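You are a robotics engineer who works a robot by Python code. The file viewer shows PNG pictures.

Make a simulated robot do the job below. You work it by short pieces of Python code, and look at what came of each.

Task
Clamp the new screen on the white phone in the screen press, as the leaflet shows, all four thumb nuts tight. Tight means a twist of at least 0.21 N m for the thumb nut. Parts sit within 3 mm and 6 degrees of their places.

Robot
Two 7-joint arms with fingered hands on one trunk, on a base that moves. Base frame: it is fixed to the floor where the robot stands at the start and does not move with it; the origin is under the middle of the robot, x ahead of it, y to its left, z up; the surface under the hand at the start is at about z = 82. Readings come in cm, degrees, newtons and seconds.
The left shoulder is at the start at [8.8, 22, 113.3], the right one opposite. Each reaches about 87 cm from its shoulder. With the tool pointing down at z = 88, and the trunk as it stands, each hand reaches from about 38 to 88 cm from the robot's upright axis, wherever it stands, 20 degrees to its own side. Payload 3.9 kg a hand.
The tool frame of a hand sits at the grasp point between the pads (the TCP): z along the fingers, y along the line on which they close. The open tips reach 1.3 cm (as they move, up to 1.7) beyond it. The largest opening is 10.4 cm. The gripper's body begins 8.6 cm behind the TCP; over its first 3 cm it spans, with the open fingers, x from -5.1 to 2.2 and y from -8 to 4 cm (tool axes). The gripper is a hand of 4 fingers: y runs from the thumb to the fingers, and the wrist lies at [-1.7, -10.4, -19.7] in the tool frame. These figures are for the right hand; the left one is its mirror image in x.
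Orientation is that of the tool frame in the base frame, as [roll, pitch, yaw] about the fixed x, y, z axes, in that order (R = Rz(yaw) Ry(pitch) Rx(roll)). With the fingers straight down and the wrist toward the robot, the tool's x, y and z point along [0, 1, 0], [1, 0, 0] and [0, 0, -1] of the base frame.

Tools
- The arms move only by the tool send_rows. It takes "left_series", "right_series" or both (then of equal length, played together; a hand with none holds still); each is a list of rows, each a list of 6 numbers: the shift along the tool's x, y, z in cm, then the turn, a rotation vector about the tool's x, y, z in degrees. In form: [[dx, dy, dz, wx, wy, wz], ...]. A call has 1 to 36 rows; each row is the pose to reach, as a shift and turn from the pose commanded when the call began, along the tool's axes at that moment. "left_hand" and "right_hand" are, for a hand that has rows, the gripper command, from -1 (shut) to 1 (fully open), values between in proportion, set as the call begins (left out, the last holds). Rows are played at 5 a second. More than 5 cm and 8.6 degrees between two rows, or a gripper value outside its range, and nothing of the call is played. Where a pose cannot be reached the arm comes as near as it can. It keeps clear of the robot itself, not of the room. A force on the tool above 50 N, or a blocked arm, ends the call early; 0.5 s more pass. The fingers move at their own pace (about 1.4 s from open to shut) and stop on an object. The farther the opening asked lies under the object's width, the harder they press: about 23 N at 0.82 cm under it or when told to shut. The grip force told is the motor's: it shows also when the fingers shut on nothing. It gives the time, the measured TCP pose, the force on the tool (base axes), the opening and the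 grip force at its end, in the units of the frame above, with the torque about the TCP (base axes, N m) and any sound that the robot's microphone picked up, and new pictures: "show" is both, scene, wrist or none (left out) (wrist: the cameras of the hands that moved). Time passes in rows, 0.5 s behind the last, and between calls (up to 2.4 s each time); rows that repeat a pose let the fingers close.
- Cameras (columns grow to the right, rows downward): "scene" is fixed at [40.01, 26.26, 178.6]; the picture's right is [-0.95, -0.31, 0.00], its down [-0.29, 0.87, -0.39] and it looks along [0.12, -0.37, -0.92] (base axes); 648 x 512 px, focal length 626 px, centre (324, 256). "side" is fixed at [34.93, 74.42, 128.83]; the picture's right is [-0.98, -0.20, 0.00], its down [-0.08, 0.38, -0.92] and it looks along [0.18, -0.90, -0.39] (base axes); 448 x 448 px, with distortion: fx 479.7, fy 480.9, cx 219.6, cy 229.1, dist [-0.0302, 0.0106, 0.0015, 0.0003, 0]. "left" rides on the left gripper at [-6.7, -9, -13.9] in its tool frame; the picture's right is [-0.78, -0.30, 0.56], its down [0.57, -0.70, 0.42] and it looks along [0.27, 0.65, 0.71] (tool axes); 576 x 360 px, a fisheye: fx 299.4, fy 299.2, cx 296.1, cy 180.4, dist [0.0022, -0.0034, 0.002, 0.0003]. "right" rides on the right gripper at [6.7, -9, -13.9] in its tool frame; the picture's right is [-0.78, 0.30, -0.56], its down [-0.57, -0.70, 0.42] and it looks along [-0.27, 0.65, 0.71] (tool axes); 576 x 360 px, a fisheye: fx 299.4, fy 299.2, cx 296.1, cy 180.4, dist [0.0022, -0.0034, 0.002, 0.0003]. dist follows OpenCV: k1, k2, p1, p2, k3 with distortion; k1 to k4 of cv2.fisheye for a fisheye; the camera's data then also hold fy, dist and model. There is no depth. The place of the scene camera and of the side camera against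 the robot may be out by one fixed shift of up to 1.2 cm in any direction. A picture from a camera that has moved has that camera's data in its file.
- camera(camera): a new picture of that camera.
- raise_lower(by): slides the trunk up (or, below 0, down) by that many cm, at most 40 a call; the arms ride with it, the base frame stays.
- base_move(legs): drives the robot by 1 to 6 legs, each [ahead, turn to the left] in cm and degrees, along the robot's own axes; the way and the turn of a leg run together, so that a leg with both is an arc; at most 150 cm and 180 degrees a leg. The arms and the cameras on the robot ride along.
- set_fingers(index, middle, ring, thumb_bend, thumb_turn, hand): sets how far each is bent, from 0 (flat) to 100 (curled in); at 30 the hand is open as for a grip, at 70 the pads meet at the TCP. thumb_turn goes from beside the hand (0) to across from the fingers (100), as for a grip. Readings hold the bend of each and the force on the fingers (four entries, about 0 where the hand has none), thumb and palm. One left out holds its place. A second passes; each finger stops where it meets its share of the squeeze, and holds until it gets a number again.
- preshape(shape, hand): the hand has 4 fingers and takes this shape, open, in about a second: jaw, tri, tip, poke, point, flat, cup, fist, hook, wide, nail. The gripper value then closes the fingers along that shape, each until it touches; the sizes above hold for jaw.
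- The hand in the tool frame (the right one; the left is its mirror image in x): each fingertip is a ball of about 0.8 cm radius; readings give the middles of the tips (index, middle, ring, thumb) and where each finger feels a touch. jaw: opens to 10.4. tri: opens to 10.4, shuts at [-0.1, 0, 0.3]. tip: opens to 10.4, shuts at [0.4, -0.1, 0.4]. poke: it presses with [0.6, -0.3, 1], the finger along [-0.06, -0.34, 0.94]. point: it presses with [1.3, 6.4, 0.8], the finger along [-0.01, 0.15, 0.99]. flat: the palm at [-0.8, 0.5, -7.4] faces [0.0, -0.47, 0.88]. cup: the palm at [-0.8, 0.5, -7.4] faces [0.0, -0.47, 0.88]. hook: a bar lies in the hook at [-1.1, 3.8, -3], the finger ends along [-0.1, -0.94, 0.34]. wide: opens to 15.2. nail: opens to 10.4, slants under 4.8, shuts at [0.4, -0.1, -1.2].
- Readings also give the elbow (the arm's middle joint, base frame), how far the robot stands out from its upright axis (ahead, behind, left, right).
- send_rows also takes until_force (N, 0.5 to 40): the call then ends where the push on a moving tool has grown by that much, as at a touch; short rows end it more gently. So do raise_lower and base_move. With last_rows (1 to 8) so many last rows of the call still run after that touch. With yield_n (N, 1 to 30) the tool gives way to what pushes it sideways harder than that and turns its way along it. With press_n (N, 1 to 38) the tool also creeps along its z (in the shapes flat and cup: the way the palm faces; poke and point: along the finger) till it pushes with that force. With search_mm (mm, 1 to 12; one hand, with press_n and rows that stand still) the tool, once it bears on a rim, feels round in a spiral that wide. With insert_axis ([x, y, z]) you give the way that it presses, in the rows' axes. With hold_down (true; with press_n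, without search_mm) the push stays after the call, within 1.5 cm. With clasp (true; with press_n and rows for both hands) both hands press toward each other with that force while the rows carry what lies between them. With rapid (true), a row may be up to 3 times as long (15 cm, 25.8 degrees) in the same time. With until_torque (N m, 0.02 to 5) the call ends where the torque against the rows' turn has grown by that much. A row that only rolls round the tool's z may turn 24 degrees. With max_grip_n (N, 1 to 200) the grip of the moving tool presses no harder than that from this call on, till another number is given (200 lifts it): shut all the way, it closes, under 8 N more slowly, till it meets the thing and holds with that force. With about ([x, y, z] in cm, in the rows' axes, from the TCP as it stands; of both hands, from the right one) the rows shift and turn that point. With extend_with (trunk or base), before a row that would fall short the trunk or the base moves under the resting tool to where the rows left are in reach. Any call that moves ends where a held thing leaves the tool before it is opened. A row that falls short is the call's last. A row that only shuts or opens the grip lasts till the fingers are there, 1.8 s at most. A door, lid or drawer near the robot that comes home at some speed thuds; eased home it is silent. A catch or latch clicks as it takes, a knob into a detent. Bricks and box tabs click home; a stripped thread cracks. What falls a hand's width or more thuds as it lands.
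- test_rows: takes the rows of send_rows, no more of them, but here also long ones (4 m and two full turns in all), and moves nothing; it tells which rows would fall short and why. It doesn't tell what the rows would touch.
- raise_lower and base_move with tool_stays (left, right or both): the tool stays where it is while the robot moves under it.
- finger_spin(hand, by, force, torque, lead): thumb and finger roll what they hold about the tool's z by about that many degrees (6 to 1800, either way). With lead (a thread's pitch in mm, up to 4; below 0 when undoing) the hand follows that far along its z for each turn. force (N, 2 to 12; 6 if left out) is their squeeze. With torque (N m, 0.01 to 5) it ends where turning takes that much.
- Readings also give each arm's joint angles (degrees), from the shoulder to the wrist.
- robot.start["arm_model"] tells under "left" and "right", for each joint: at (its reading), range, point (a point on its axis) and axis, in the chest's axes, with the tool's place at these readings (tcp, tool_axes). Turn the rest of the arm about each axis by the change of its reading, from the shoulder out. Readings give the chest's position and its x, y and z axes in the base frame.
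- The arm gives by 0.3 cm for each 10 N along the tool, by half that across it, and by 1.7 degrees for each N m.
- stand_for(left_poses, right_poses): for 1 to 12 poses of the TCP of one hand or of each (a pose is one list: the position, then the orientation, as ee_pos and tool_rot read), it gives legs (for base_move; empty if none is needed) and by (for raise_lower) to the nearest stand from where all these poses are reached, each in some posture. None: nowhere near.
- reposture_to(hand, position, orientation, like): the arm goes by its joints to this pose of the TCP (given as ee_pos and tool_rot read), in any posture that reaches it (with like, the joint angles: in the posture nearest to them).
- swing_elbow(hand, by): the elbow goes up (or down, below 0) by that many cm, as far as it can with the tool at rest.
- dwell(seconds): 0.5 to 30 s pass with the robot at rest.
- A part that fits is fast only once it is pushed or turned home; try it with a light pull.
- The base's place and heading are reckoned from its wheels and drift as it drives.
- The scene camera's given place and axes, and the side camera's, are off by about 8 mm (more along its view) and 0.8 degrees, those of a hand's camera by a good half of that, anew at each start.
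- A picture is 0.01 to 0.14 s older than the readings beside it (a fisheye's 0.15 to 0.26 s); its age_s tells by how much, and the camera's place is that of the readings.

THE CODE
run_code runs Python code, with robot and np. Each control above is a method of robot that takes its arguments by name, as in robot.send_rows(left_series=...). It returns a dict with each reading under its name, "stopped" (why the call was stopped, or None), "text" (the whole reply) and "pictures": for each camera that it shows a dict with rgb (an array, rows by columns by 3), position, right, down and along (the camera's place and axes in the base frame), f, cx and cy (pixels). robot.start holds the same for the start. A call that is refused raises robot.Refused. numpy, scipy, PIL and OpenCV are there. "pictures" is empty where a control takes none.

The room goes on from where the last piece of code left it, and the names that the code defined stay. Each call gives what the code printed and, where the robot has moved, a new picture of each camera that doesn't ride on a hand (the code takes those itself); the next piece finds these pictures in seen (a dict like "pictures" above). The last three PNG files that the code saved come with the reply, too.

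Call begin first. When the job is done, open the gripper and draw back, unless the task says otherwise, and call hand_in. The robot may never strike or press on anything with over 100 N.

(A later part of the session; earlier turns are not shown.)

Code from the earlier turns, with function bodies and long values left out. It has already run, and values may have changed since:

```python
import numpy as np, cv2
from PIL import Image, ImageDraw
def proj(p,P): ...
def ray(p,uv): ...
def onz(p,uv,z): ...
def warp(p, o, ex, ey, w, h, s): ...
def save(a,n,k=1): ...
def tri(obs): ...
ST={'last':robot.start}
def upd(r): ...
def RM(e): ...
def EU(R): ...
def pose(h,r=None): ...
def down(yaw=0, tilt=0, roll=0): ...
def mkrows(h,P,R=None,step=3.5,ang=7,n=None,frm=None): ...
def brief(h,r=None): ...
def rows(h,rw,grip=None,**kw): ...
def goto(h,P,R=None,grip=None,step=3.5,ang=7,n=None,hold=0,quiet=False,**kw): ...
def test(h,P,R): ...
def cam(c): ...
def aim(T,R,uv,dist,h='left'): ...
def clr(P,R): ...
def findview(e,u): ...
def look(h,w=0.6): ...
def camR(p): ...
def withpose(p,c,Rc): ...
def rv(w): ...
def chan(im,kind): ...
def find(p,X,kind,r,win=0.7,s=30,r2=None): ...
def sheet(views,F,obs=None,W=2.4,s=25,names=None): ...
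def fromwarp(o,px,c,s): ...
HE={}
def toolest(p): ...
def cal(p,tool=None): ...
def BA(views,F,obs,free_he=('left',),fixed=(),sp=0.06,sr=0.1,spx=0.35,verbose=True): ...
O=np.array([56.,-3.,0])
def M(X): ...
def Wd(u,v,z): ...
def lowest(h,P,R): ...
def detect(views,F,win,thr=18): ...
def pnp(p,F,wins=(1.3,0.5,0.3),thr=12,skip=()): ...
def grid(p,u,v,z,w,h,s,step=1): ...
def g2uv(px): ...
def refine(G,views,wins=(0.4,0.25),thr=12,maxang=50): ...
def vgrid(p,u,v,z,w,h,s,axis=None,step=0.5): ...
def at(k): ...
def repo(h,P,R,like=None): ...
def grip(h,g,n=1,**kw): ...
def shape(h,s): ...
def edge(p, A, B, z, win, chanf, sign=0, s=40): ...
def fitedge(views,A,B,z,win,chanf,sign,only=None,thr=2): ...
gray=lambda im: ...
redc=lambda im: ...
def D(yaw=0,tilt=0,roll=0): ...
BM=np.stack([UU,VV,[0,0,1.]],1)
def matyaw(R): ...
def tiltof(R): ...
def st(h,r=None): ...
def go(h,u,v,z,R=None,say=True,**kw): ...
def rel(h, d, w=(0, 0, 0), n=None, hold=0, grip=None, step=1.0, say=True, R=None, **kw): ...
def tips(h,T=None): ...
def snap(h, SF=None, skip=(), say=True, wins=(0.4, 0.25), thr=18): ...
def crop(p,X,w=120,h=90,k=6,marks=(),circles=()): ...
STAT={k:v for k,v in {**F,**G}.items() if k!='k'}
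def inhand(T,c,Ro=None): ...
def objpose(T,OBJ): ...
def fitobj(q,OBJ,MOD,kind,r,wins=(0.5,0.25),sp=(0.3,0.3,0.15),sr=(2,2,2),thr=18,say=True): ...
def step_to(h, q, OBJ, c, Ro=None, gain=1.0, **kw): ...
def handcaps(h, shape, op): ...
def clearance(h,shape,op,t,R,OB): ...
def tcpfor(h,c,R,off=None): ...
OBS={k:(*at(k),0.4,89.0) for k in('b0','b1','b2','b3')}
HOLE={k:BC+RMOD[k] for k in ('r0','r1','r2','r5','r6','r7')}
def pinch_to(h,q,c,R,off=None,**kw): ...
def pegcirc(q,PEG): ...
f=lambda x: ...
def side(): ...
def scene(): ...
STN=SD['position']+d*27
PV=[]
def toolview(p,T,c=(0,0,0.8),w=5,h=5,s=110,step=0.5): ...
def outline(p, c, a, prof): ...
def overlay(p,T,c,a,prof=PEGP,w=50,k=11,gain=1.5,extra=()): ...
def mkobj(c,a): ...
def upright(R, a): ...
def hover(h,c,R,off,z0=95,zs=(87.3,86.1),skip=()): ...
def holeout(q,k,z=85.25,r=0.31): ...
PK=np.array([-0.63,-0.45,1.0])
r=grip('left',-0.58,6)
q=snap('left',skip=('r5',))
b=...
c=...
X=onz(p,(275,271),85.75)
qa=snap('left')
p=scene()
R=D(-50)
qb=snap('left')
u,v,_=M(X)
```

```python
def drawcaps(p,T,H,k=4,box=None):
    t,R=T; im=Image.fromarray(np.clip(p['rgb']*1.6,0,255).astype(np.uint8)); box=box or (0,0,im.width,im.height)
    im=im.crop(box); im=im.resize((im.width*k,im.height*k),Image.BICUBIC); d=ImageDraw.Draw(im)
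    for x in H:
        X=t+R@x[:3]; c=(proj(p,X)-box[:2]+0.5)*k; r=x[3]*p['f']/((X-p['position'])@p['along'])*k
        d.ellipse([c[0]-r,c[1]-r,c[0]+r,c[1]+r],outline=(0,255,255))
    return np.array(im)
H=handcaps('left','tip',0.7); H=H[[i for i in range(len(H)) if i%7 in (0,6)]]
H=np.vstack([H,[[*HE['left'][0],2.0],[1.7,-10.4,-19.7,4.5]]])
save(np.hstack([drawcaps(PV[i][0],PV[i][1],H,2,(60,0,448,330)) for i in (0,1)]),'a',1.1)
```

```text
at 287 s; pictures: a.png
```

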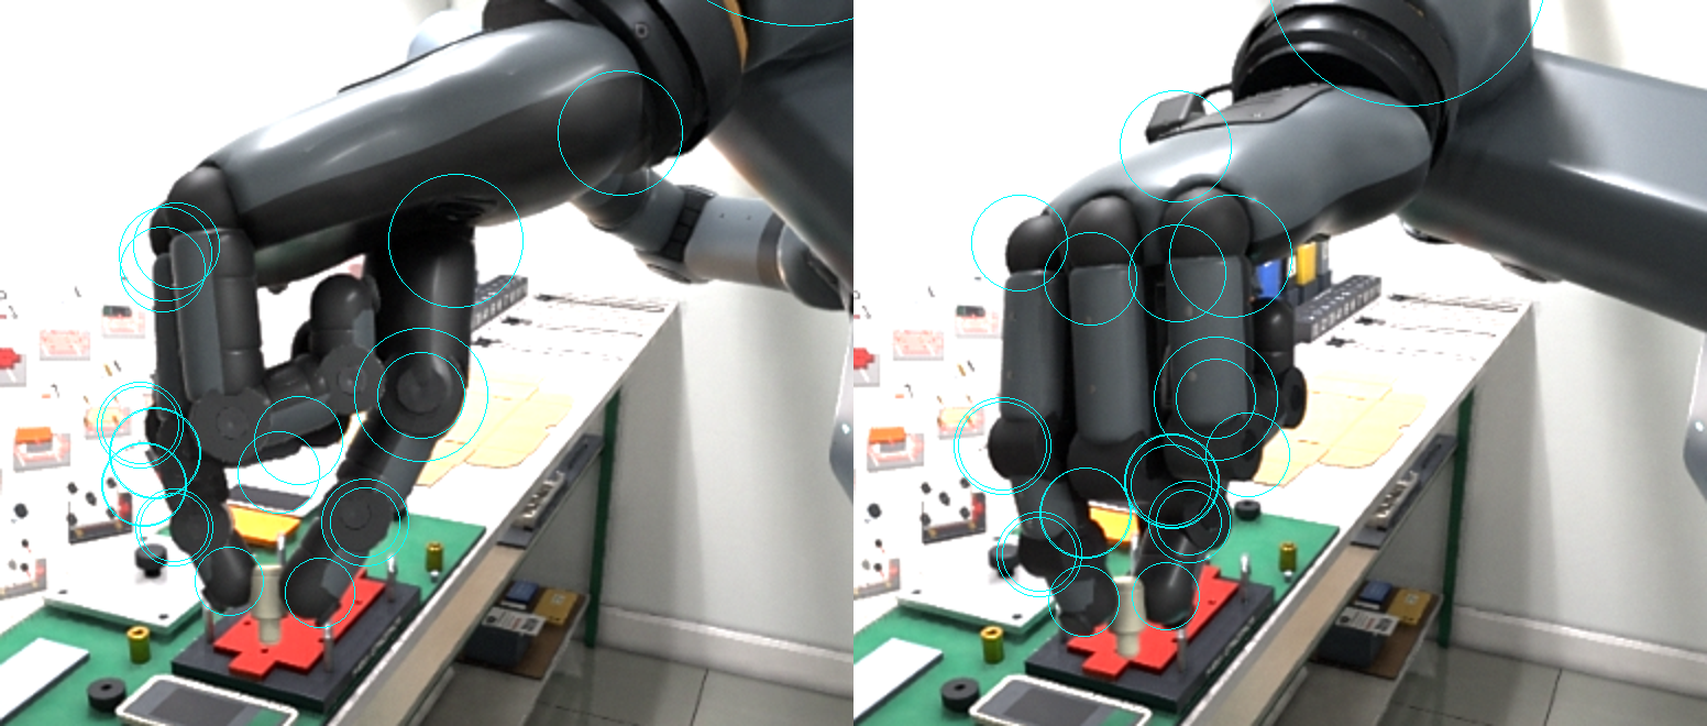

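```python
lib7=r'''
def handcaps(h,shape,op,full=True):
    y=op/2+0.8; k=np.clip((6.5-op)/5,0,1); ix=-0.8-0.03*op
    D1=(ix-.1,y+0.6+0.5*k,-1.1+0.1*k); P1=(-1.1,y+0.9+1.0*k,-3.6+0.3*k); T1=(0,-y-0.1-0.9*k,-1.6); T2=(0,-y+0.2-2.3*k,-5)
    C=[((ix,y-0.08,0.4),D1,0.82),(D1,P1,0.95),(P1,(-1.2,2.7,-8),1.05),((0,-y-0.08,0.3),T1,0.85),(T1,T2,1.0),(T2,(0,-3.8,-9),1.35),
       ((3.2,2.7,-2.9),(3.1,-0.2,-3.5),0.95),((3.2,2.7,-2.9),(3.3,2.4,-7.5),0.95)]
    if shape=='tip': C+=[((1.1,3.1,-2.1),(1.1,0.1,-2.7),0.95),((1.1,3.1,-2.1),(1.1,2.7,-8),0.95)]
    else:
        D2=(1.1,y+1.3+0.5*k,-1+0.4*k); P2=(1.1,y+1.6+1.4*k,-3.6+0.6*k); C+=[((1.1,y,0.4),D2,0.85),(D2,P2,0.95),(P2,(1.1,2.8,-8),1.05)]
    C+=[((x,1.5,-8.6),(x*0.6+0.5,-7,-12),1.9) for x in(-0.6,1.3,3.2)]+[((1.3,-7.5,-12.5),(1.7,-10.4,-19.7),4.3),((-6.7,-9.6,-14.7),(-6.7,-10.5,-16),2.2),((-6,-10,-15.5),(0,-9,-15),1.0)]
    s=np.array([1 if h=='left' else -1,1,1]); pts=[]
    for a,b,r in C:
        for t in np.linspace(0,1,7): pts.append(np.r_[(np.array(a)*(1-t)+np.array(b)*t)*s,r])
    return np.array(pts)
def clearance(h,shape,op,t,R,OB,notips=False):
    H=handcaps(h,shape,op)
    if notips: H=H[H[:,2]<-0.45]
    P=M(t+H[:,:3]@R.T); out={}
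    for k,o in OB.items():
        if len(o)==4: dxy=np.maximum(np.hypot(P[:,0]-o[0],P[:,1]-o[1])-o[2],0); dz=np.maximum(P[:,2]-o[3],0)
        else: dxy=np.hypot(np.maximum(np.maximum(o[0]-P[:,0],P[:,0]-o[1]),0),np.maximum(np.maximum(o[2]-P[:,1],P[:,1]-o[3]),0)); dz=np.maximum(P[:,2]-o[4],0)
        g=np.hypot(dxy,dz)-H[:,3]; out[k]=(float(g.min()),H[g.argmin(),:3].round(1).tolist())
    k=min(out,key=lambda k:out[k][0]); return round(out[k][0],2),k,out[k][1]
def frame(a,b):
    a=np.array(a,float); a/=np.linalg.norm(a); b=np.array(b,float); b-=a*(a@b); b/=np.linalg.norm(b); return np.stack([a,b,np.cross(a,b)],1)
'''
open('lib7.py','w').write(lib7); exec(lib7)
FLAT={'base':(-10,10,-8.5,5.0,84.45),'red':(-7.6,7.6,-5.96,2.45,85.25),'tabs':(-9.8,9.8,-3.25,-0.25,85.25),'top':(-5.6,9.4,8.25,21.5,84.45),'table':(-31.5,100,-9,60,82.95),'rack':(-26.1,-19.3,-8.7,3.1,83.85),'riser':(-23.5,-10.5,12.8,17.4,83.65),'pad':(12.9,18.6,8.1,20.4,84.45),'screen':(20.5,26.2,9,21.3,83.9)}
et=np.array([-0.35,0.935,0.04]); et/=np.linalg.norm(et); ft=np.cross(et,[0,0,1]); ft/=np.linalg.norm(ft); zt=np.cross(ft,et); print(ft,zt)
pcen=np.array([-0.41,0.0,0.35])
LP=np.array([2.98,2.40,85.75]); la=np.array([0.79,-0.61,0]); ln=np.array([0.61,0.79,0])
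def pegdir(al): return -ft*np.sin(np.radians(al))+zt*np.cos(np.radians(al))
def pickR(al,tl): return BM@frame(la,ln*np.cos(np.radians(tl))-np.array([0,0,1])*np.sin(np.radians(tl)))@frame(pegdir(al),et).T
def standR(al,yaw,h='left'):
    y=np.radians(yaw); return BM@frame([0,0,-1],[-np.sin(y),np.cos(y),0])@frame(pegdir(al),et).T
for al in (45,50,55,60,65):
    for tl in (10,17):
        R=pickR(al,tl); P=Wd(*LP)+[0,0,0.1]-R@pcen
        print(al,tl,clearance('left','tip',2.0,P,R,{**OBS,**FLAT},True),test('left',P,R).split('\n')[0][:110])
```

```text
[ 0.94  0.35 -0.  ] [ 0.01 -0.04  1.  ]
45 10 (0.3, 'base', [3.2, 1.7, -3.1]) every row is in reach
45 17 (0.27, 'base', [3.2, 1.7, -3.1]) every row is in reach
50 10 (0.66, 'base', [-0.9, 2.5, -0.5]) every row is in reach
50 17 (0.35, 'base', [-0.9, 2.5, -0.5]) every row is in reach
55 10 (0.73, 'base', [-0.9, 2.5, -0.5]) every row is in reach
55 17 (0.42, 'base', [-0.9, 2.5, -0.5]) every row is in reach
60 10 (0.81, 'base', [-0.9, 2.5, -0.5]) every row is in reach
60 17 (0.5, 'base', [-0.9, 2.5, -0.5]) every row is in reach
65 10 (0.88, 'base', [-0.9, 2.5, -0.5]) every row is in reach
65 17 (0.56, 'base', [-0.9, 2.5, -0.5]) every row is in reach
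at 287 s; pictures: scene, side
```

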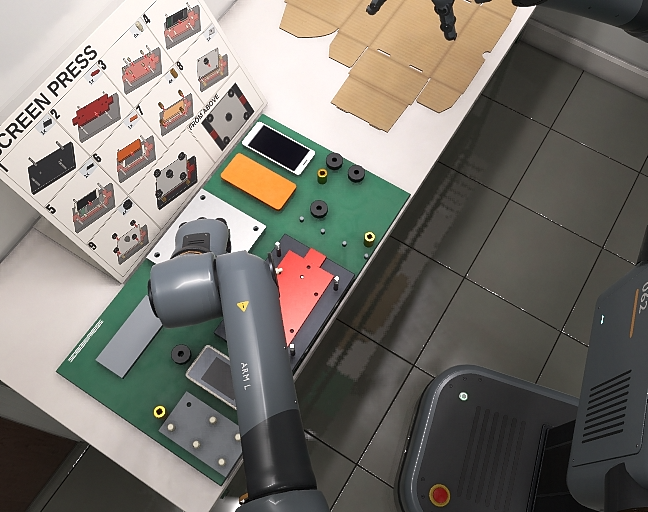

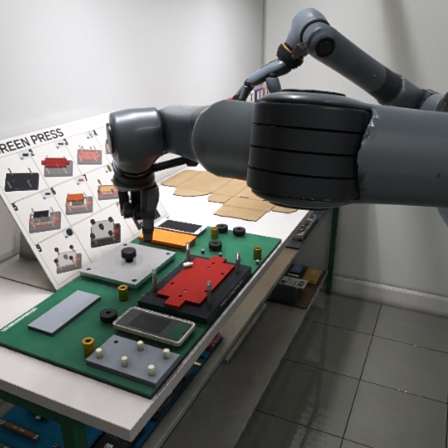

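```python
al=50
for name,c in [('p1',[*at('p1'),83.85+0.95])]+[(k,[*HOLE[k],85.25+0.3+0.9]) for k in HOLE]:
    out=[]
    for yaw in range(-150,61,15):
        R=standR(al,yaw); P=Wd(*c)-R@pcen
        cl=clearance('left','tip',1.8,P,R,{**OBS,**FLAT},True)
        if cl[0]>0.2:
            t=test('left',P,R); out.append((yaw,cl[0],cl[1],'ok' if t.startswith('every') else ('alt' if 'another posture of' in t and 'no ' not in t else 'no')))
    print(name,out)
```

```text
p1 [(-90, 0.39, 'rack', 'ok'), (-75, 0.39, 'rack', 'ok'), (-60, 0.3, 'p3', 'ok')]
r0 [(-120, 0.45, 'b0', 'ok'), (-105, 0.64, 'red', 'ok'), (-90, 0.64, 'red', 'ok'), (-75, 0.64, 'red', 'ok'), (-60, 0.64, 'red', 'ok'), (-45, 0.64, 'red', 'ok'), (-30, 0.64, 'red', 'ok'), (-15, 0.64, 'red', 'ok'), (0, 0.45, 'b3', 'ok'), (15, 0.64, 'red', 'ok'), (30, 0.64, 'red', 'ok')]
r1 [(-150, 0.79, 'red', 'ok'), (-135, 0.64, 'red', 'ok'), (-120, 0.64, 'red', 'ok'), (-105, 0.5, 'b2', 'ok'), (-90, 0.64, 'red', 'ok'), (-75, 0.64, 'red', 'ok'), (15, 0.64, 'red', 'ok'), (30, 0.64, 'red', 'no'), (45, 0.64, 'red', 'no'), (60, 0.33, 'b1', 'no')]
r2 [(-105, 0.64, 'tabs', 'ok'), (-90, 0.64, 'tabs', 'ok'), (-75, 0.64, 'tabs', 'ok'), (-15, 0.64, 'red', 'ok'), (0, 0.64, 'red', 'ok'), (15, 0.38, 'b0', 'ok'), (60, 0.45, 'b1', 'no')]
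r5 [(-120, 0.45, 'b2', 'ok'), (-105, 0.64, 'red', 'ok'), (-90, 0.64, 'red', 'ok'), (-30, 0.55, 'b3', 'ok'), (-15, 0.64, 'red', 'ok'), (0, 0.64, 'red', 'ok'), (15, 0.7, 'tabs', 'ok')]
r6 [(-150, 0.64, 'red', 'ok'), (-135, 0.64, 'red', 'ok'), (-120, 0.32, 'b2', 'ok'), (-45, 0.58, 'b2', 'ok'), (-30, 1.21, 'b2', 'ok'), (-15, 1.29, 'red', 'ok'), (0, 1.25, 'red', 'ok'), (15, 1.03, 'red', 'ok'), (30, 0.79, 'red', 'ok'), (45, 0.64, 'red', 'ok'), (60, 0.64, 'red', 'no')]
r7 [(-150, 0.64, 'red', 'ok'), (-60, 0.66, 'b3', 'ok'), (-45, 0.92, 'b3', 'ok'), (-30, 0.69, 'b3', 'ok'), (-15, 0.48, 'b3', 'ok'), (60, 0.46, 'b3', 'no')]
at 287 s; pictures: scene, side
```

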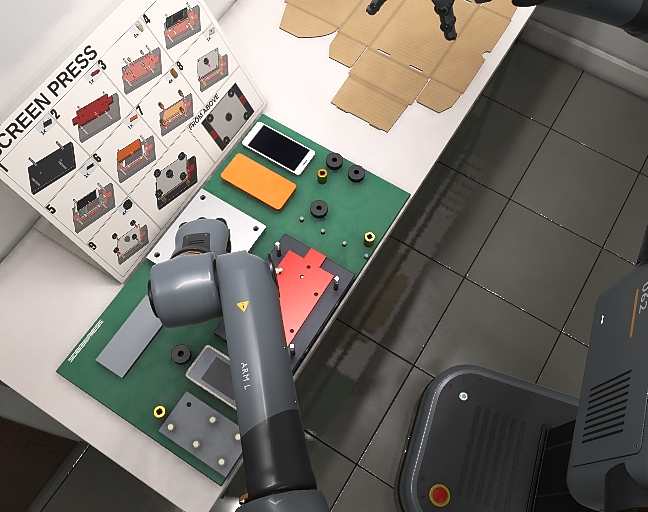

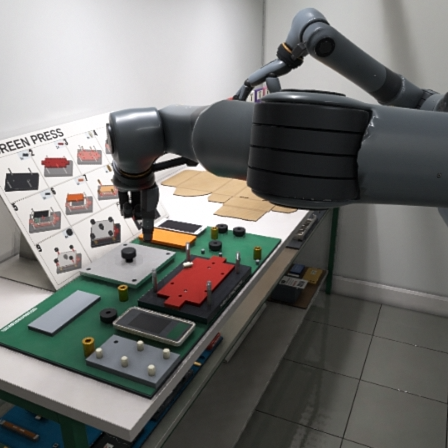

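```python
WT=(O*1.0,BM)
sh=np.array([3.52,2.02,85.75]); la=np.array([0.79,-0.61,0])
a=np.hstack([overlay(x,WT,sh,la,gain=0.9,w=44,k=10) for x in (qa,qb)])
LP=sh-la*0.68; print(LP)
R=pickR(50,14); off=np.array([-0.42,0.05,0.35])
goto('left',tcpfor('left',[LP[0],LP[1],97],R,off),R,grip=-0.62,quiet=True); st('left')
print(ST['last']['left_elbow'])
q=hover('left',LP,R,off,z0=93,zs=(88.5,87.2)); print(ST['last']['left_fingertips'],ST['last']['left_opening']); print(tips('left',q['T']))
tp=tips('left',q['T'])
save(np.hstack([a,overlay(q,WT,sh,la,gain=1,w=88,k=5)]),'a'); save(q['rgb'],'b',1.5)
```

```text
[ 2.98  2.43 85.75]
left uvz [ 2.51  2.45 97.04] yaw -19.1 tilt [ 24.15 -29.04] F [-0.37 -0.19 -0.2 ] T [-0.01 -0.02 -0.05] open 2.01 grip 0.1 [0.0, 0.0, 0.1, 0.0, 0.0, 0.1] stop None
[36.26, 30.45, 119.78]
snap n 10 inl 10 med 0.25 corr [ 0.05 -0.1   0.03] tool [ 2.5   2.65 88.48] yaw -18.55 tilt [ 23.95 -29.09]
snap n 10 inl 9 med 0.27 corr [ 0.05 -0.07  0.06] tool [ 2.42  2.5  87.29] yaw -18.69 tilt [ 24.24 -28.83]
point at [ 2.95  2.34 87.22] err [-0.04 -0.09]
[[-0.79, 1.69, 0.46], [1.15, -0.34, -4.5], [3.03, -0.63, -5.43], [0.01, -1.88, 0.31]] 2.01
[[ 3.79  3.69 86.65]
 [-0.56  4.52 90.23]
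 [-2.66  4.82 90.09]
 [ 2.    0.72 87.82]]
at 295 s; pictures: scene, side, a.png, b.png
```

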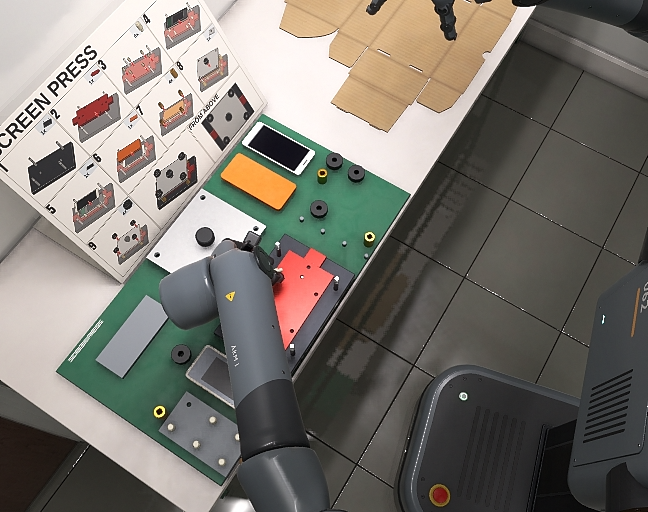

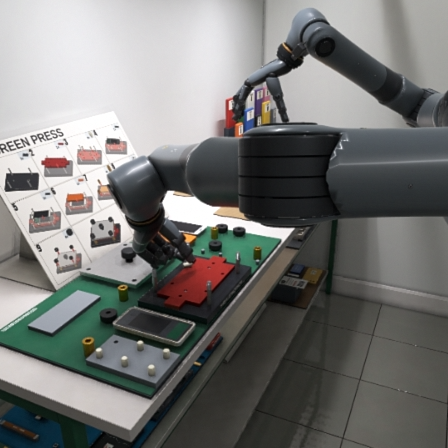

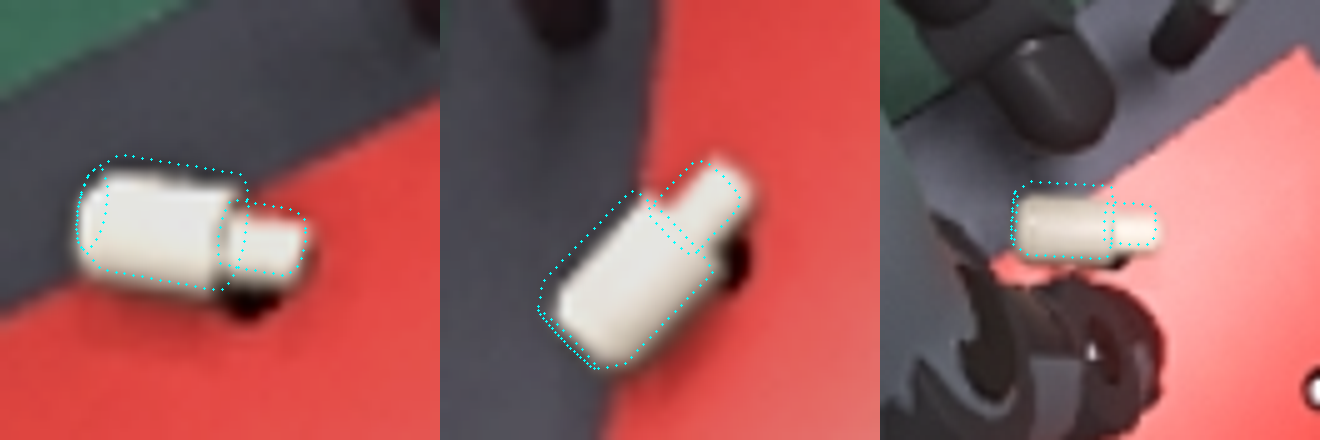

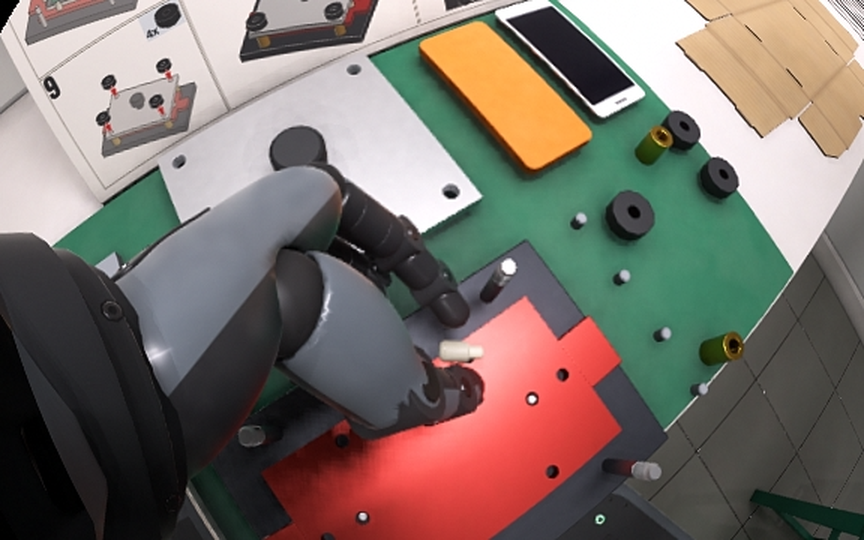

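```python
LP=np.array([2.93,2.34,85.75]); R=pickR(50,9)
pinch_to('left',q,[LP[0],LP[1],86.6],R,off,step=0.3,until_force=3)
q=snap('left'); t,Rt=q['T']; print(M(t+Rt@off))
pinch_to('left',q,[LP[0],LP[1],85.72],R,off,step=0.05,until_force=2.2)
q=snap('left'); t,Rt=q['T']; print(M(t+Rt@off),tips('left',q['T']),ST['last'].get('left_touch')); st('left')
sh=LP+la*0.68
save(overlay(q,WT,sh,la,gain=1,w=80,k=8),'a')
```

```text
snap n 9 inl 8 med 0.13 corr [-0.04 -0.07  0.08] tool [ 2.4   2.48 86.64] yaw -19.85 tilt [ 26.22 -26.39]
[ 2.92  2.33 86.59]
snap n 9 inl 8 med 0.27 corr [ 0.01 -0.04  0.05] tool [ 2.46  2.52 85.84] yaw -19.38 tilt [ 26.39 -26.22]
[ 2.98  2.37 85.79] [[ 3.85  3.74 85.35]
 [-0.68  4.37 88.75]
 [-2.76  4.68 88.52]
 [ 2.01  0.71 86.25]] None
left uvz [ 2.49  2.66 85.82] yaw -19.4 tilt [ 26.27 -26.22] F [ 0.13 -0.17 -0.11] T [0.02 0.   0.01] open 2.01 grip 0.0 [0.1, 0.0, 0.0, 0.0, 0.0, 0.0] stop None
at 300 s; pictures: scene, side, a.png
```

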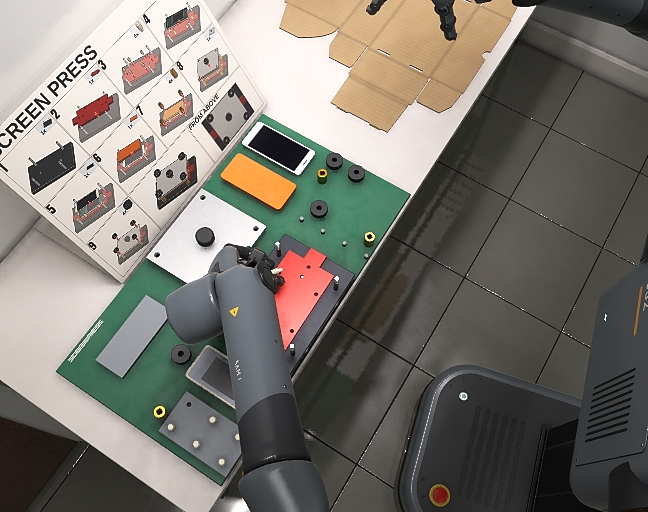

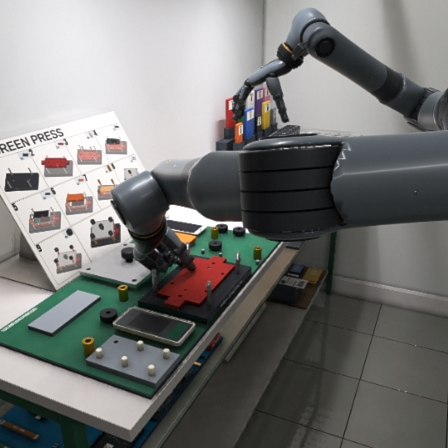

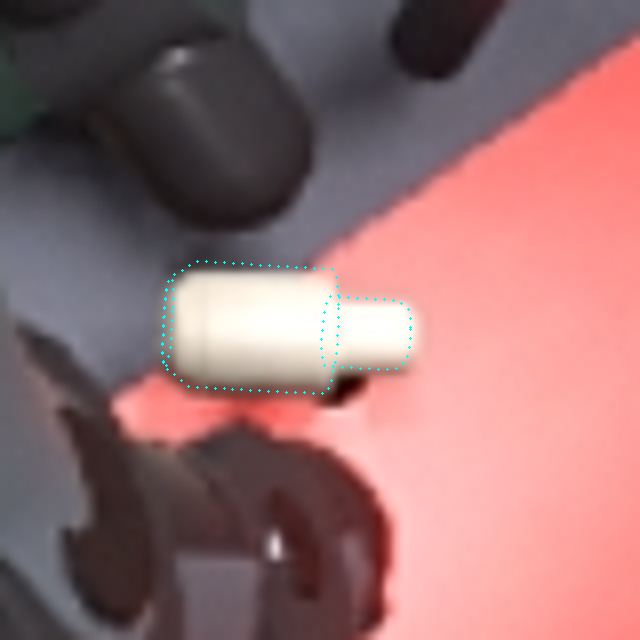

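```python
r=grip('left',-1,12,max_grip_n=5); st('left'); print(r['left_fingertips'],r.get('left_touch'))
qg=snap('left'); a=overlay(qg,WT,sh,la,gain=1,w=60,k=9)
r=rel('left',[0,0,1.0],step=0.2,hold=3); print(r['left_fingertips'],r.get('left_touch'))
q=snap('left'); t,Rt=qg['T']; pc=Rt.T@(Wd(*sh)-t); pa=Rt.T@BM@la; print(pc,pa)
save(np.hstack([a,overlay(q,q['T'],pc,pa,gain=1,w=60,k=9)]),'a')
```

```text
left uvz [ 2.4   2.43 85.93] yaw -19.5 tilt [ 26.41 -26.37] F [-0.19 -1.03  2.98] T [-0.1   0.01  0.01] open 0.13 grip 5.4 [4.6, 0.1, 0.0, 0.1, 8.1, 0.0] stop None
[[-0.72, 0.62, 0.49], [1.09, -0.28, -5.53], [3.0, -0.59, -6.15], [0.05, -1.27, 0.27]] [[-0.48, 0.34, 0.5], None, None, [0.22, -1.0, 0.76]]
snap n 9 inl 8 med 0.20 corr [0.04 0.02 0.01] tool [ 2.48  2.48 86.02] yaw -19.37 tilt [ 26.42 -26.24]
left uvz [ 2.38  2.65 86.77] yaw -19.4 tilt [ 26.4  -26.18] F [-0.33 -0.47 -0.33] T [-0.    0.01  0.02] open 0.04 grip 2.5 [4.1, 0.0, 0.0, 0.1, 4.1, 0.0] stop None
[[-0.64, 0.84, 0.54], [1.09, -0.3, -5.35], [2.95, -0.64, -5.99], [0.03, -1.22, 0.39]] [[-0.38, 0.32, 0.47], None, None, [-0.26, -0.61, 0.51]]
snap n 9 inl 8 med 0.24 corr [-0.02 -0.05  0.01] tool [ 2.38  2.56 86.83] yaw -19.37 tilt [ 26.43 -26.22]
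[-0.71 -0.09  0.91] [-0.7  -0.29  0.64]
at 307 s; pictures: scene, side, a.png
```

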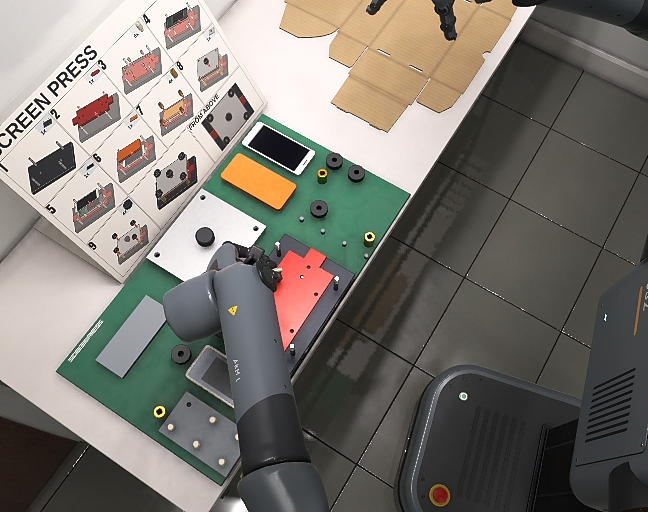

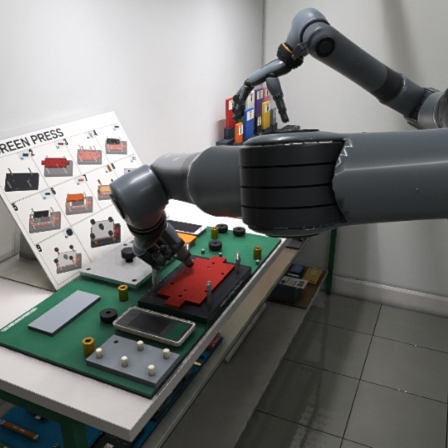

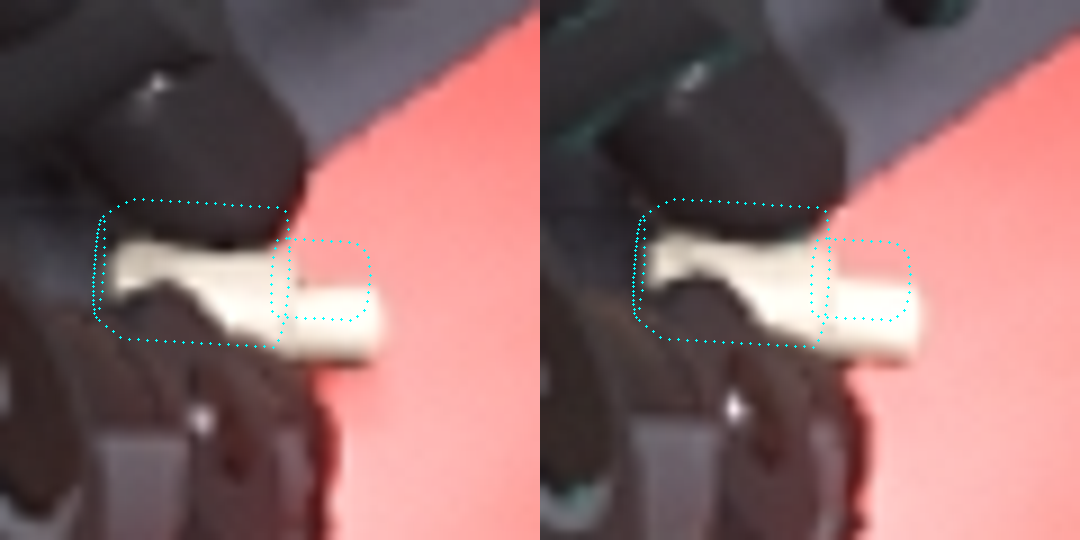

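```python
rel('left',[0,0,12],step=2,say=False)
goto('left',[58,25,106],down(0),quiet=True,ang=6); st('left')
for y in (0,25,50,70):
    R=standR(50,y); print(y,test('left',STN+[1,0,0],R).split('\n')[0][:150])
```

```text
left uvz [-27.88  -4.68 105.92] yaw 13.4 tilt [-0.12  0.49] F [-0.16  1.09  0.5 ] T [-0.01  0.05 -0.03] open 0.04 grip 2.9 [4.0, 0.0, 0.0, 0.0, 4.0, 0.1] stop None
0 every row is in reach
25 every row is in reach
50 left hand would fall short: row 7 (row 7: joint 3, 6 at its end (1 is at the shoulder); short by 2.3 cm and 6.0 degrees; another posture of the arm re
70 left hand would fall short: row 7, 8 (row 7: joint 3, 6 at its end (1 is at the shoulder); short by 0.5 cm and 1.0 degrees; another posture of the arm
at 311 s; pictures: scene, side
```

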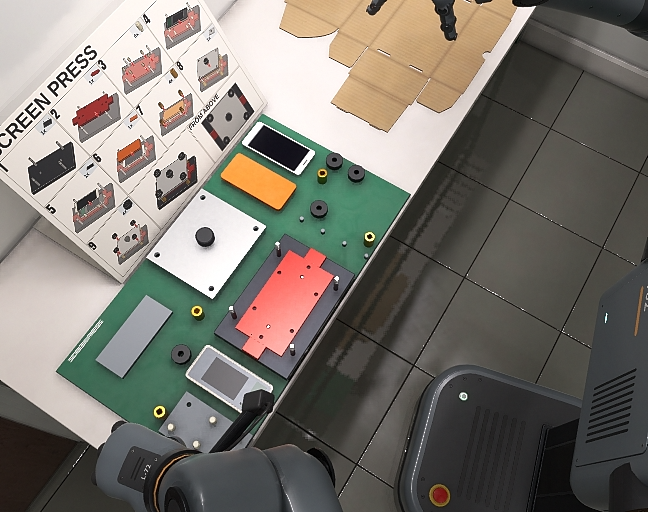

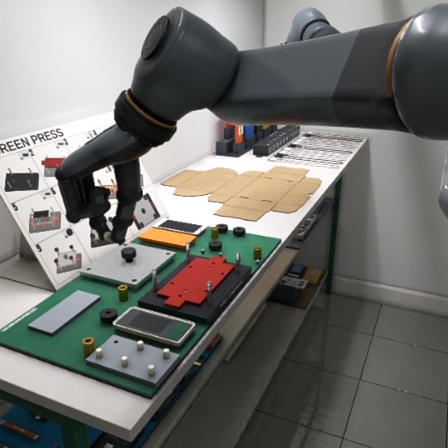

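```python
PV2=[]
for y in (25,-20):
    R=standR(50,y); goto('left',STN+[1,0,0],R,quiet=True); pl=look('left'); T=toolest(pl); p=side(); PV2.append((p,T,cal(pl)))
print(ST['last']['left_fingertips'],ST['last']['left_touch'],ST['last']['left_joint angles'])
pc=np.array([-0.75,-0.4,0.95]); pa=np.array([-0.7,-0.29,0.64])
save(np.hstack([overlay(PV2[0][0],PV2[0][1],pc,pa),overlay(PV2[1][0],PV2[1][1],pc,pa),overlay(PV2[1][2],PV2[1][2]['T'],pc,pa,gain=1.1)]),'a')
```

```text
>> left hand out of reach, approached as far as the arm can: row 2 (row 2: joint 3, 4 at its end (1 is at the shoulder); short by 0.1 cm and 3.0 degrees)
[[-0.73, 0.77, 0.4], [1.06, -0.32, -5.34], [3.01, -0.57, -6.0], [-0.02, -1.17, 0.26]] [[-0.49, 0.34, 0.4], None, None, [-0.2, -0.6, 0.48]] [155.3, 140.7, -146.4, 143.8, 18.1, -97.1, 26.1]
at 315 s; pictures: scene, side, a.png
```

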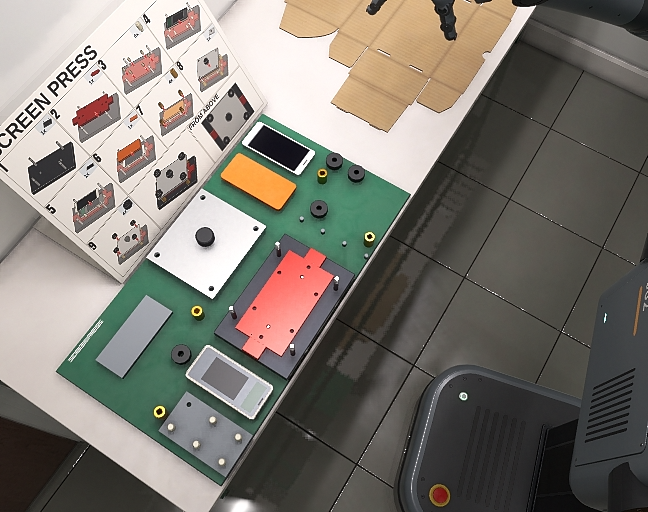

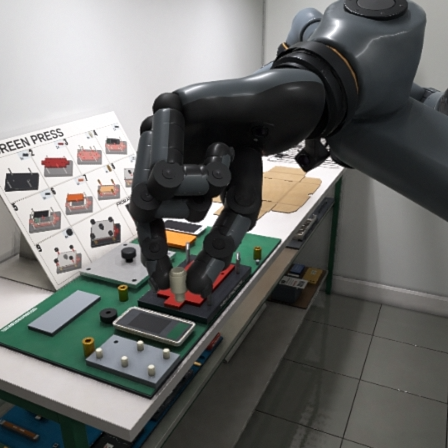

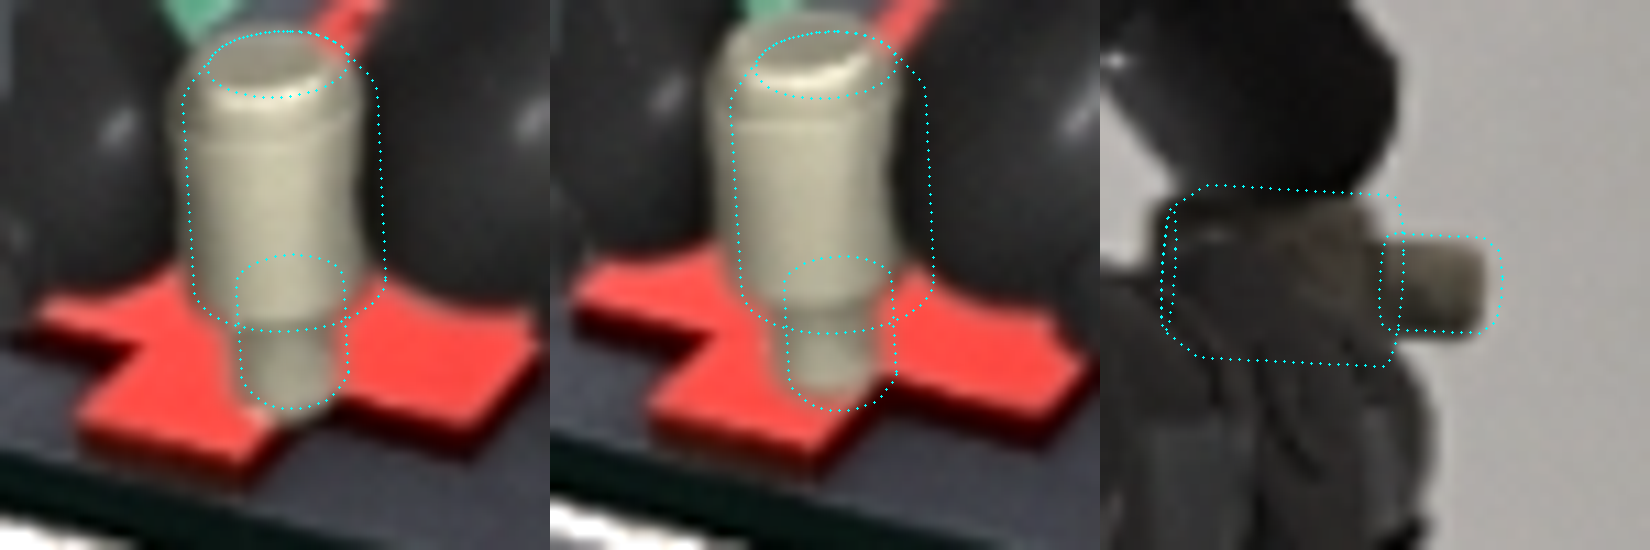

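```python
goto('left',[56,30,110],standR(50,-10),quiet=True); print(ST['last']['left_joint angles'])
def touchmid(h,n=8):
    A=[]
    for i in range(n):
        r=upd(robot.dwell(seconds=0.5)); t=r[h+'_touch']; A.append([t[0],t[3]])
    A=np.array(A); print('touch',A.mean(0).round(3).tolist(),'sd',A.std(0).mean().round(3)); return A.mean(0)
TC=touchmid('left'); mid=TC.mean(0)
pa=pa/np.linalg.norm(pa)
for y in (-90,-75,-60,-45,-30,-15):
    R=upright(standR(50,y),pa); P=Wd(*HOLE['r0'],85.5)-R@(mid+pa*0.62)
    print(y,clearance('left','tip',1.8,P,R,{**OBS,**FLAT},True),test('left',P,R).split('\n')[0][:150])
```

```text
>> left hand out of reach, approached as far as the arm can: row 1 (row 1: joint 3, 4 at its end (1 is at the shoulder); short by 2.1 cm and 2.0 degrees)
[154.0, 138.0, -146.0, 143.8, 19.6, -96.3, 28.5]
touch [[-0.496, 0.314, 0.518], [-0.19, -0.607, 0.5]] sd 0.035
-90 (0.41, 'red', [0.0, -2.2, -0.6]) left hand would fall short: row 1, 2, 3, 4, 5, 6, 7, 8, 9, 10 (row 1: joint 3, 4 at its end (1 is at the shoulder); short by 5.9 cm and 10.0 degrees; 
-75 (0.41, 'red', [0.0, -2.2, -0.6]) left hand would fall short: row 1, 2, 3, 4, 5, 6, 7, 8, 9, 10 (row 1: joint 3, 4 at its end (1 is at the shoulder); short by 5.9 cm and 8.0 degrees; a
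-60 (0.41, 'red', [0.0, -2.2, -0.6]) left hand would fall short: row 1, 2, 3, 4, 5, 6, 7, 8, 9, 10 (row 1: joint 3, 4 at its end (1 is at the shoulder); short by 5.9 cm and 8.0 degrees; a
-45 (0.41, 'red', [0.0, -2.2, -0.6]) left hand would fall short: row 1, 2, 3, 4, 5, 6, 7, 8, 9, 10 (row 1: joint 3, 4 at its end (1 is at the shoulder); short by 5.9 cm and 6.0 degrees; a
-30 (0.41, 'red', [0.0, -2.2, -0.6]) left hand would fall short: row 1, 2, 3, 4, 5, 6, 7, 8, 9, 10 (row 1: joint 3, 4 at its end (1 is at the shoulder); short by 5.9 cm and 4.0 degrees; a
-15 (0.41, 'red', [0.0, -2.2, -0.6]) left hand would fall short: row 1, 2, 3, 4, 5, 6, 7, 8, 9, 10 (row 1: joint 3, 4 at its end (1 is at the shoulder); short by 5.9 cm and 2.0 degrees; a
at 320 s; pictures: scene, side
```

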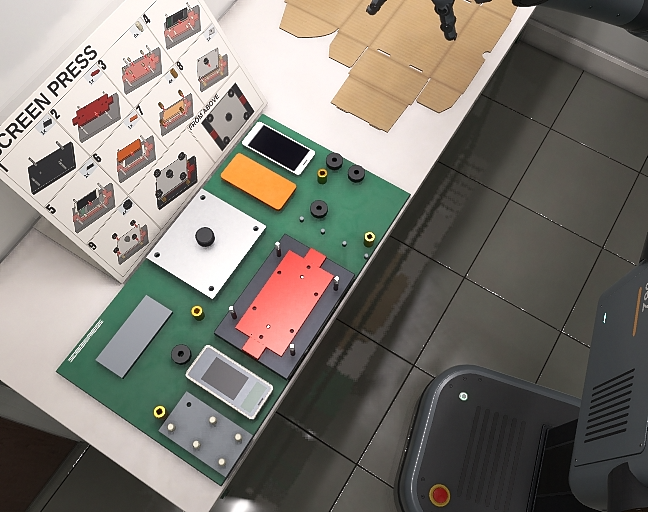

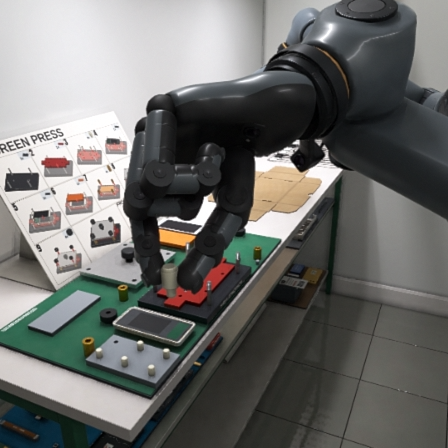

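```python
QL=[50,70,-20,121,66,-95,50]
repo('left',[58,22,106],down(0),QL)
for y in (-90,-75,-60,-45,-30,-15):
    R=upright(standR(50,y),pa); P=Wd(*HOLE['r0'],85.5)-R@(mid+pa*0.62)
    print(y,clearance('left','tip',1.8,P,R,{**OBS,**FLAT},True),clearance('left','tip',1.8,P,R,OBS,True),test('left',P,R).split('\n')[0][:150])
```

```text
left pos [ 58.15  21.97 105.99] rot [-180.     0.    89.9] F [ 0.2 -0.1 -0.9] T [-0.03  0.02  0.03] open 0.06 grip 3.4 ff [3.2, 0.0, 0.0, 0.0, 3.6, 0.1] stop None
[47.3, 66.2, -26.6, 121.7, 58.8, -91.0, 52.5] [25.15, 45.6, 109.88]
-90 (0.41, 'red', [0.0, -2.2, -0.6]) (1.17, 'b2', [0.0, -3.8, -7.7]) every row is in reach
-75 (0.41, 'red', [0.0, -2.2, -0.6]) (0.59, 'b2', [0.0, -3.7, -7.0]) every row is in reach
-60 (0.41, 'red', [0.0, -2.2, -0.6]) (1.44, 'b2', [0.0, -3.7, -6.3]) every row is in reach
-45 (0.41, 'red', [0.0, -2.2, -0.6]) (2.8, 'b2', [0.0, -3.7, -5.0]) every row is in reach
-30 (0.41, 'red', [0.0, -2.2, -0.6]) (2.69, 'b3', [1.3, -7.5, -12.5]) every row is in reach
-15 (0.41, 'red', [0.0, -2.2, -0.6]) (0.62, 'b3', [1.3, -7.5, -12.5]) every row is in reach
at 324 s; pictures: scene, side
```

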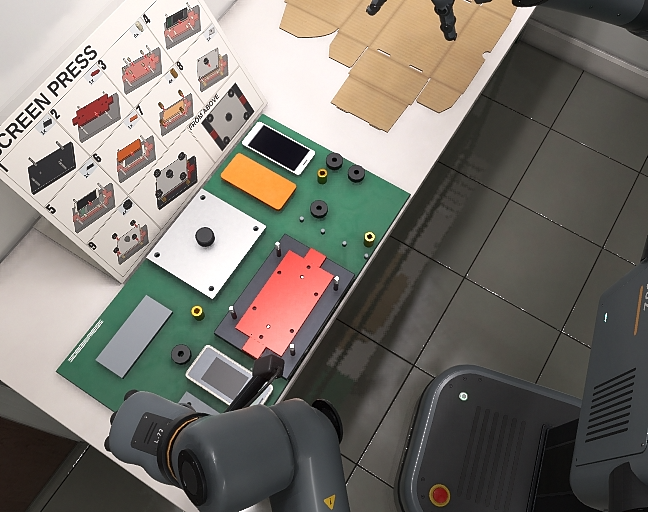

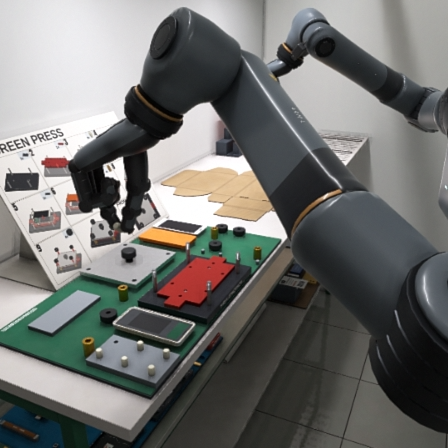

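```python
grip('left',-1,6,max_grip_n=8); st('left'); TC=touchmid('left'); mid=TC.mean(0)
R=upright(standR(50,-38),pa); pc=mid+pa*0.62
goto('left',tcpfor('left',[*HOLE['r0'],97],R,pc),R,quiet=True); st('left'); print(ST['last']['left_elbow'],ST['last']['left_joint angles'])
goto('left',tcpfor('left',[*HOLE['r0'],88],R,pc),R,quiet=True,step=1,until_force=4); st('left')
q=snap('left'); t,Rt=q['T']; print(M(t+Rt@pc))
save(np.hstack([overlay(q,q['T'],pc,pa,gain=1.3),np.array(Image.fromarray(q['rgb']).resize((880,550)))]),'a')
```

```text
left uvz [-24.81  -3.78 106.01] yaw 13.5 tilt [-0.1  -0.02] F [ 0.01 -0.03 -0.31] T [ 0.01 -0.01  0.  ] open 0.06 grip 3.6 [4.0, 0.0, 0.0, 0.1, 4.4, 0.1] stop None
touch [[-0.391, 0.405, 0.575], [-0.105, -0.495, 0.515]] sd 0.038
left uvz [-3.3   1.41 98.2 ] yaw -26.2 tilt [-32.96  28.74] F [ 0.26 -0.24 -0.3 ] T [-0.01 -0.    0.  ] open 0.18 grip 3.7 [4.0, 0.0, 0.0, 0.0, 4.5, 0.0] stop None
[34.24, 32.87, 106.97] [65.0, 39.2, -77.1, 118.0, 0.1, -88.8, 45.3]
left uvz [-3.28  1.4  89.11] yaw -26.0 tilt [-32.93  28.61] F [-0.19 -0.05 -0.6 ] T [ 0.    0.   -0.01] open 0.18 grip 3.8 [4.0, 0.0, 0.1, 0.1, 4.4, 0.1] stop None
snap n 1 inl 1 med 0.01 corr [-0.02  0.    0.01] tool [-3.35  1.42 89.16] yaw -26.03 tilt [-32.91  28.67]
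[-3.51  1.63 88.  ]
at 336 s; pictures: scene, side, a.png
```

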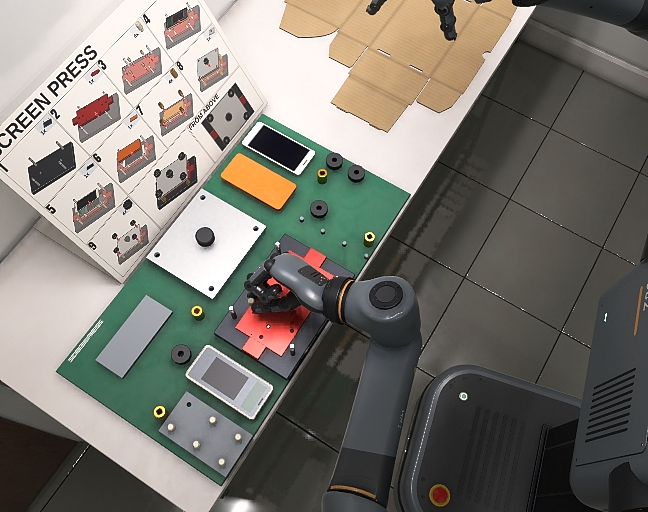

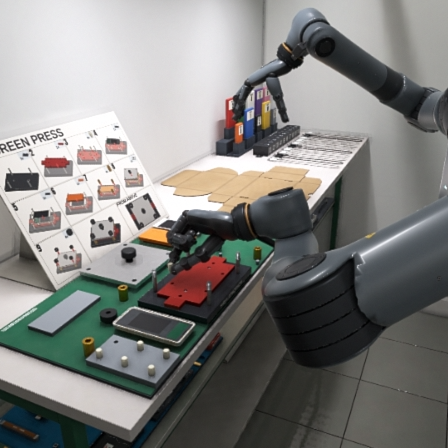

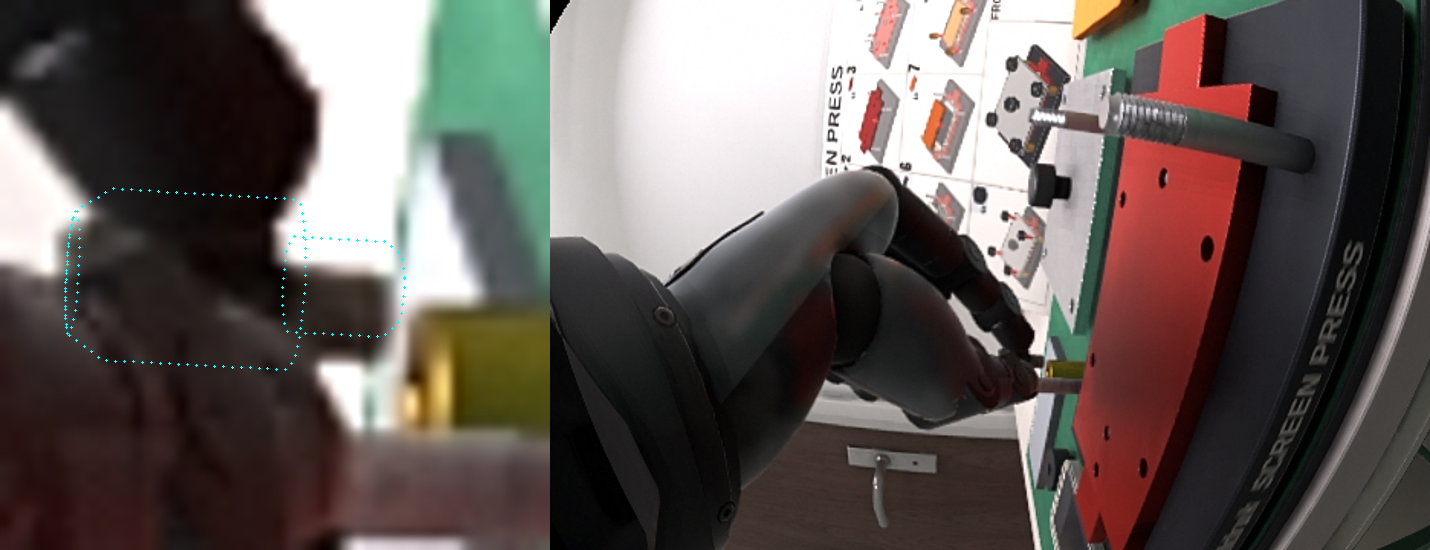

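```python
def shift_to_pix(q,X_t,dpx):
    # tool-frame point moved across the view by dpx pixels
    t,R=q['T']; X=t+R@X_t; d=ray(q,proj(q,X)+np.array(dpx)); Y=q['position']+d*np.linalg.norm(X-q['position']); return R.T@(Y-t),R.T@d
tip,dr=shift_to_pix(q,pc+pa*0.63,((388-402)/11,(312-287)/11))
m=np.array([-0.31,-0.11,0.51]); Pp=np.eye(3)-np.outer(pa,pa)
s=-(Pp@dr)@(Pp@(tip-m))/((Pp@dr)@(Pp@dr)); tip=tip+dr*s; print(s,tip,Pp@(tip-m)); pc=tip-pa*0.63
t,Rt=q['T']; pinch_to('left',q,[*HOLE['r0'],86.1],R,pc,step=0.3,until_force=3)
q=snap('left'); t,Rt=q['T']; print(M(t+Rt@pc),HOLE['r0']); st('left')
p=side(); p2=scene()
save(np.hstack([overlay(q,q['T'],pc,pa,gain=1.5,extra=holeout(q,'r0')),overlay(p,q['T'],pc,pa,w=25,k=22,extra=holeout(p,'r0')),overlay(p2,q['T'],pc,pa,w=25,k=22,gain=1,extra=holeout(p2,'r0'))]),'a')
```

```text
-0.1039500975258662 [-1.02 -0.55  1.27] [ 0.08 -0.11  0.04]
snap n 0 inl 1 med 0.00 corr [0. 0. 0.] tool [-3.28  1.63 87.18] yaw -25.81 tilt [-33.12  28.75]
[-3.52  1.69 86.11] [-3.5   1.68]
left uvz [-3.21  1.61 87.14] yaw -25.8 tilt [-33.15  28.71] F [0.08 0.27 0.11] T [-0.    0.02 -0.05] open 0.2 grip 3.6 [4.1, 0.0, 0.0, 0.0, 4.4, 0.0] stop None
at 338 s; pictures: scene, side, a.png
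```

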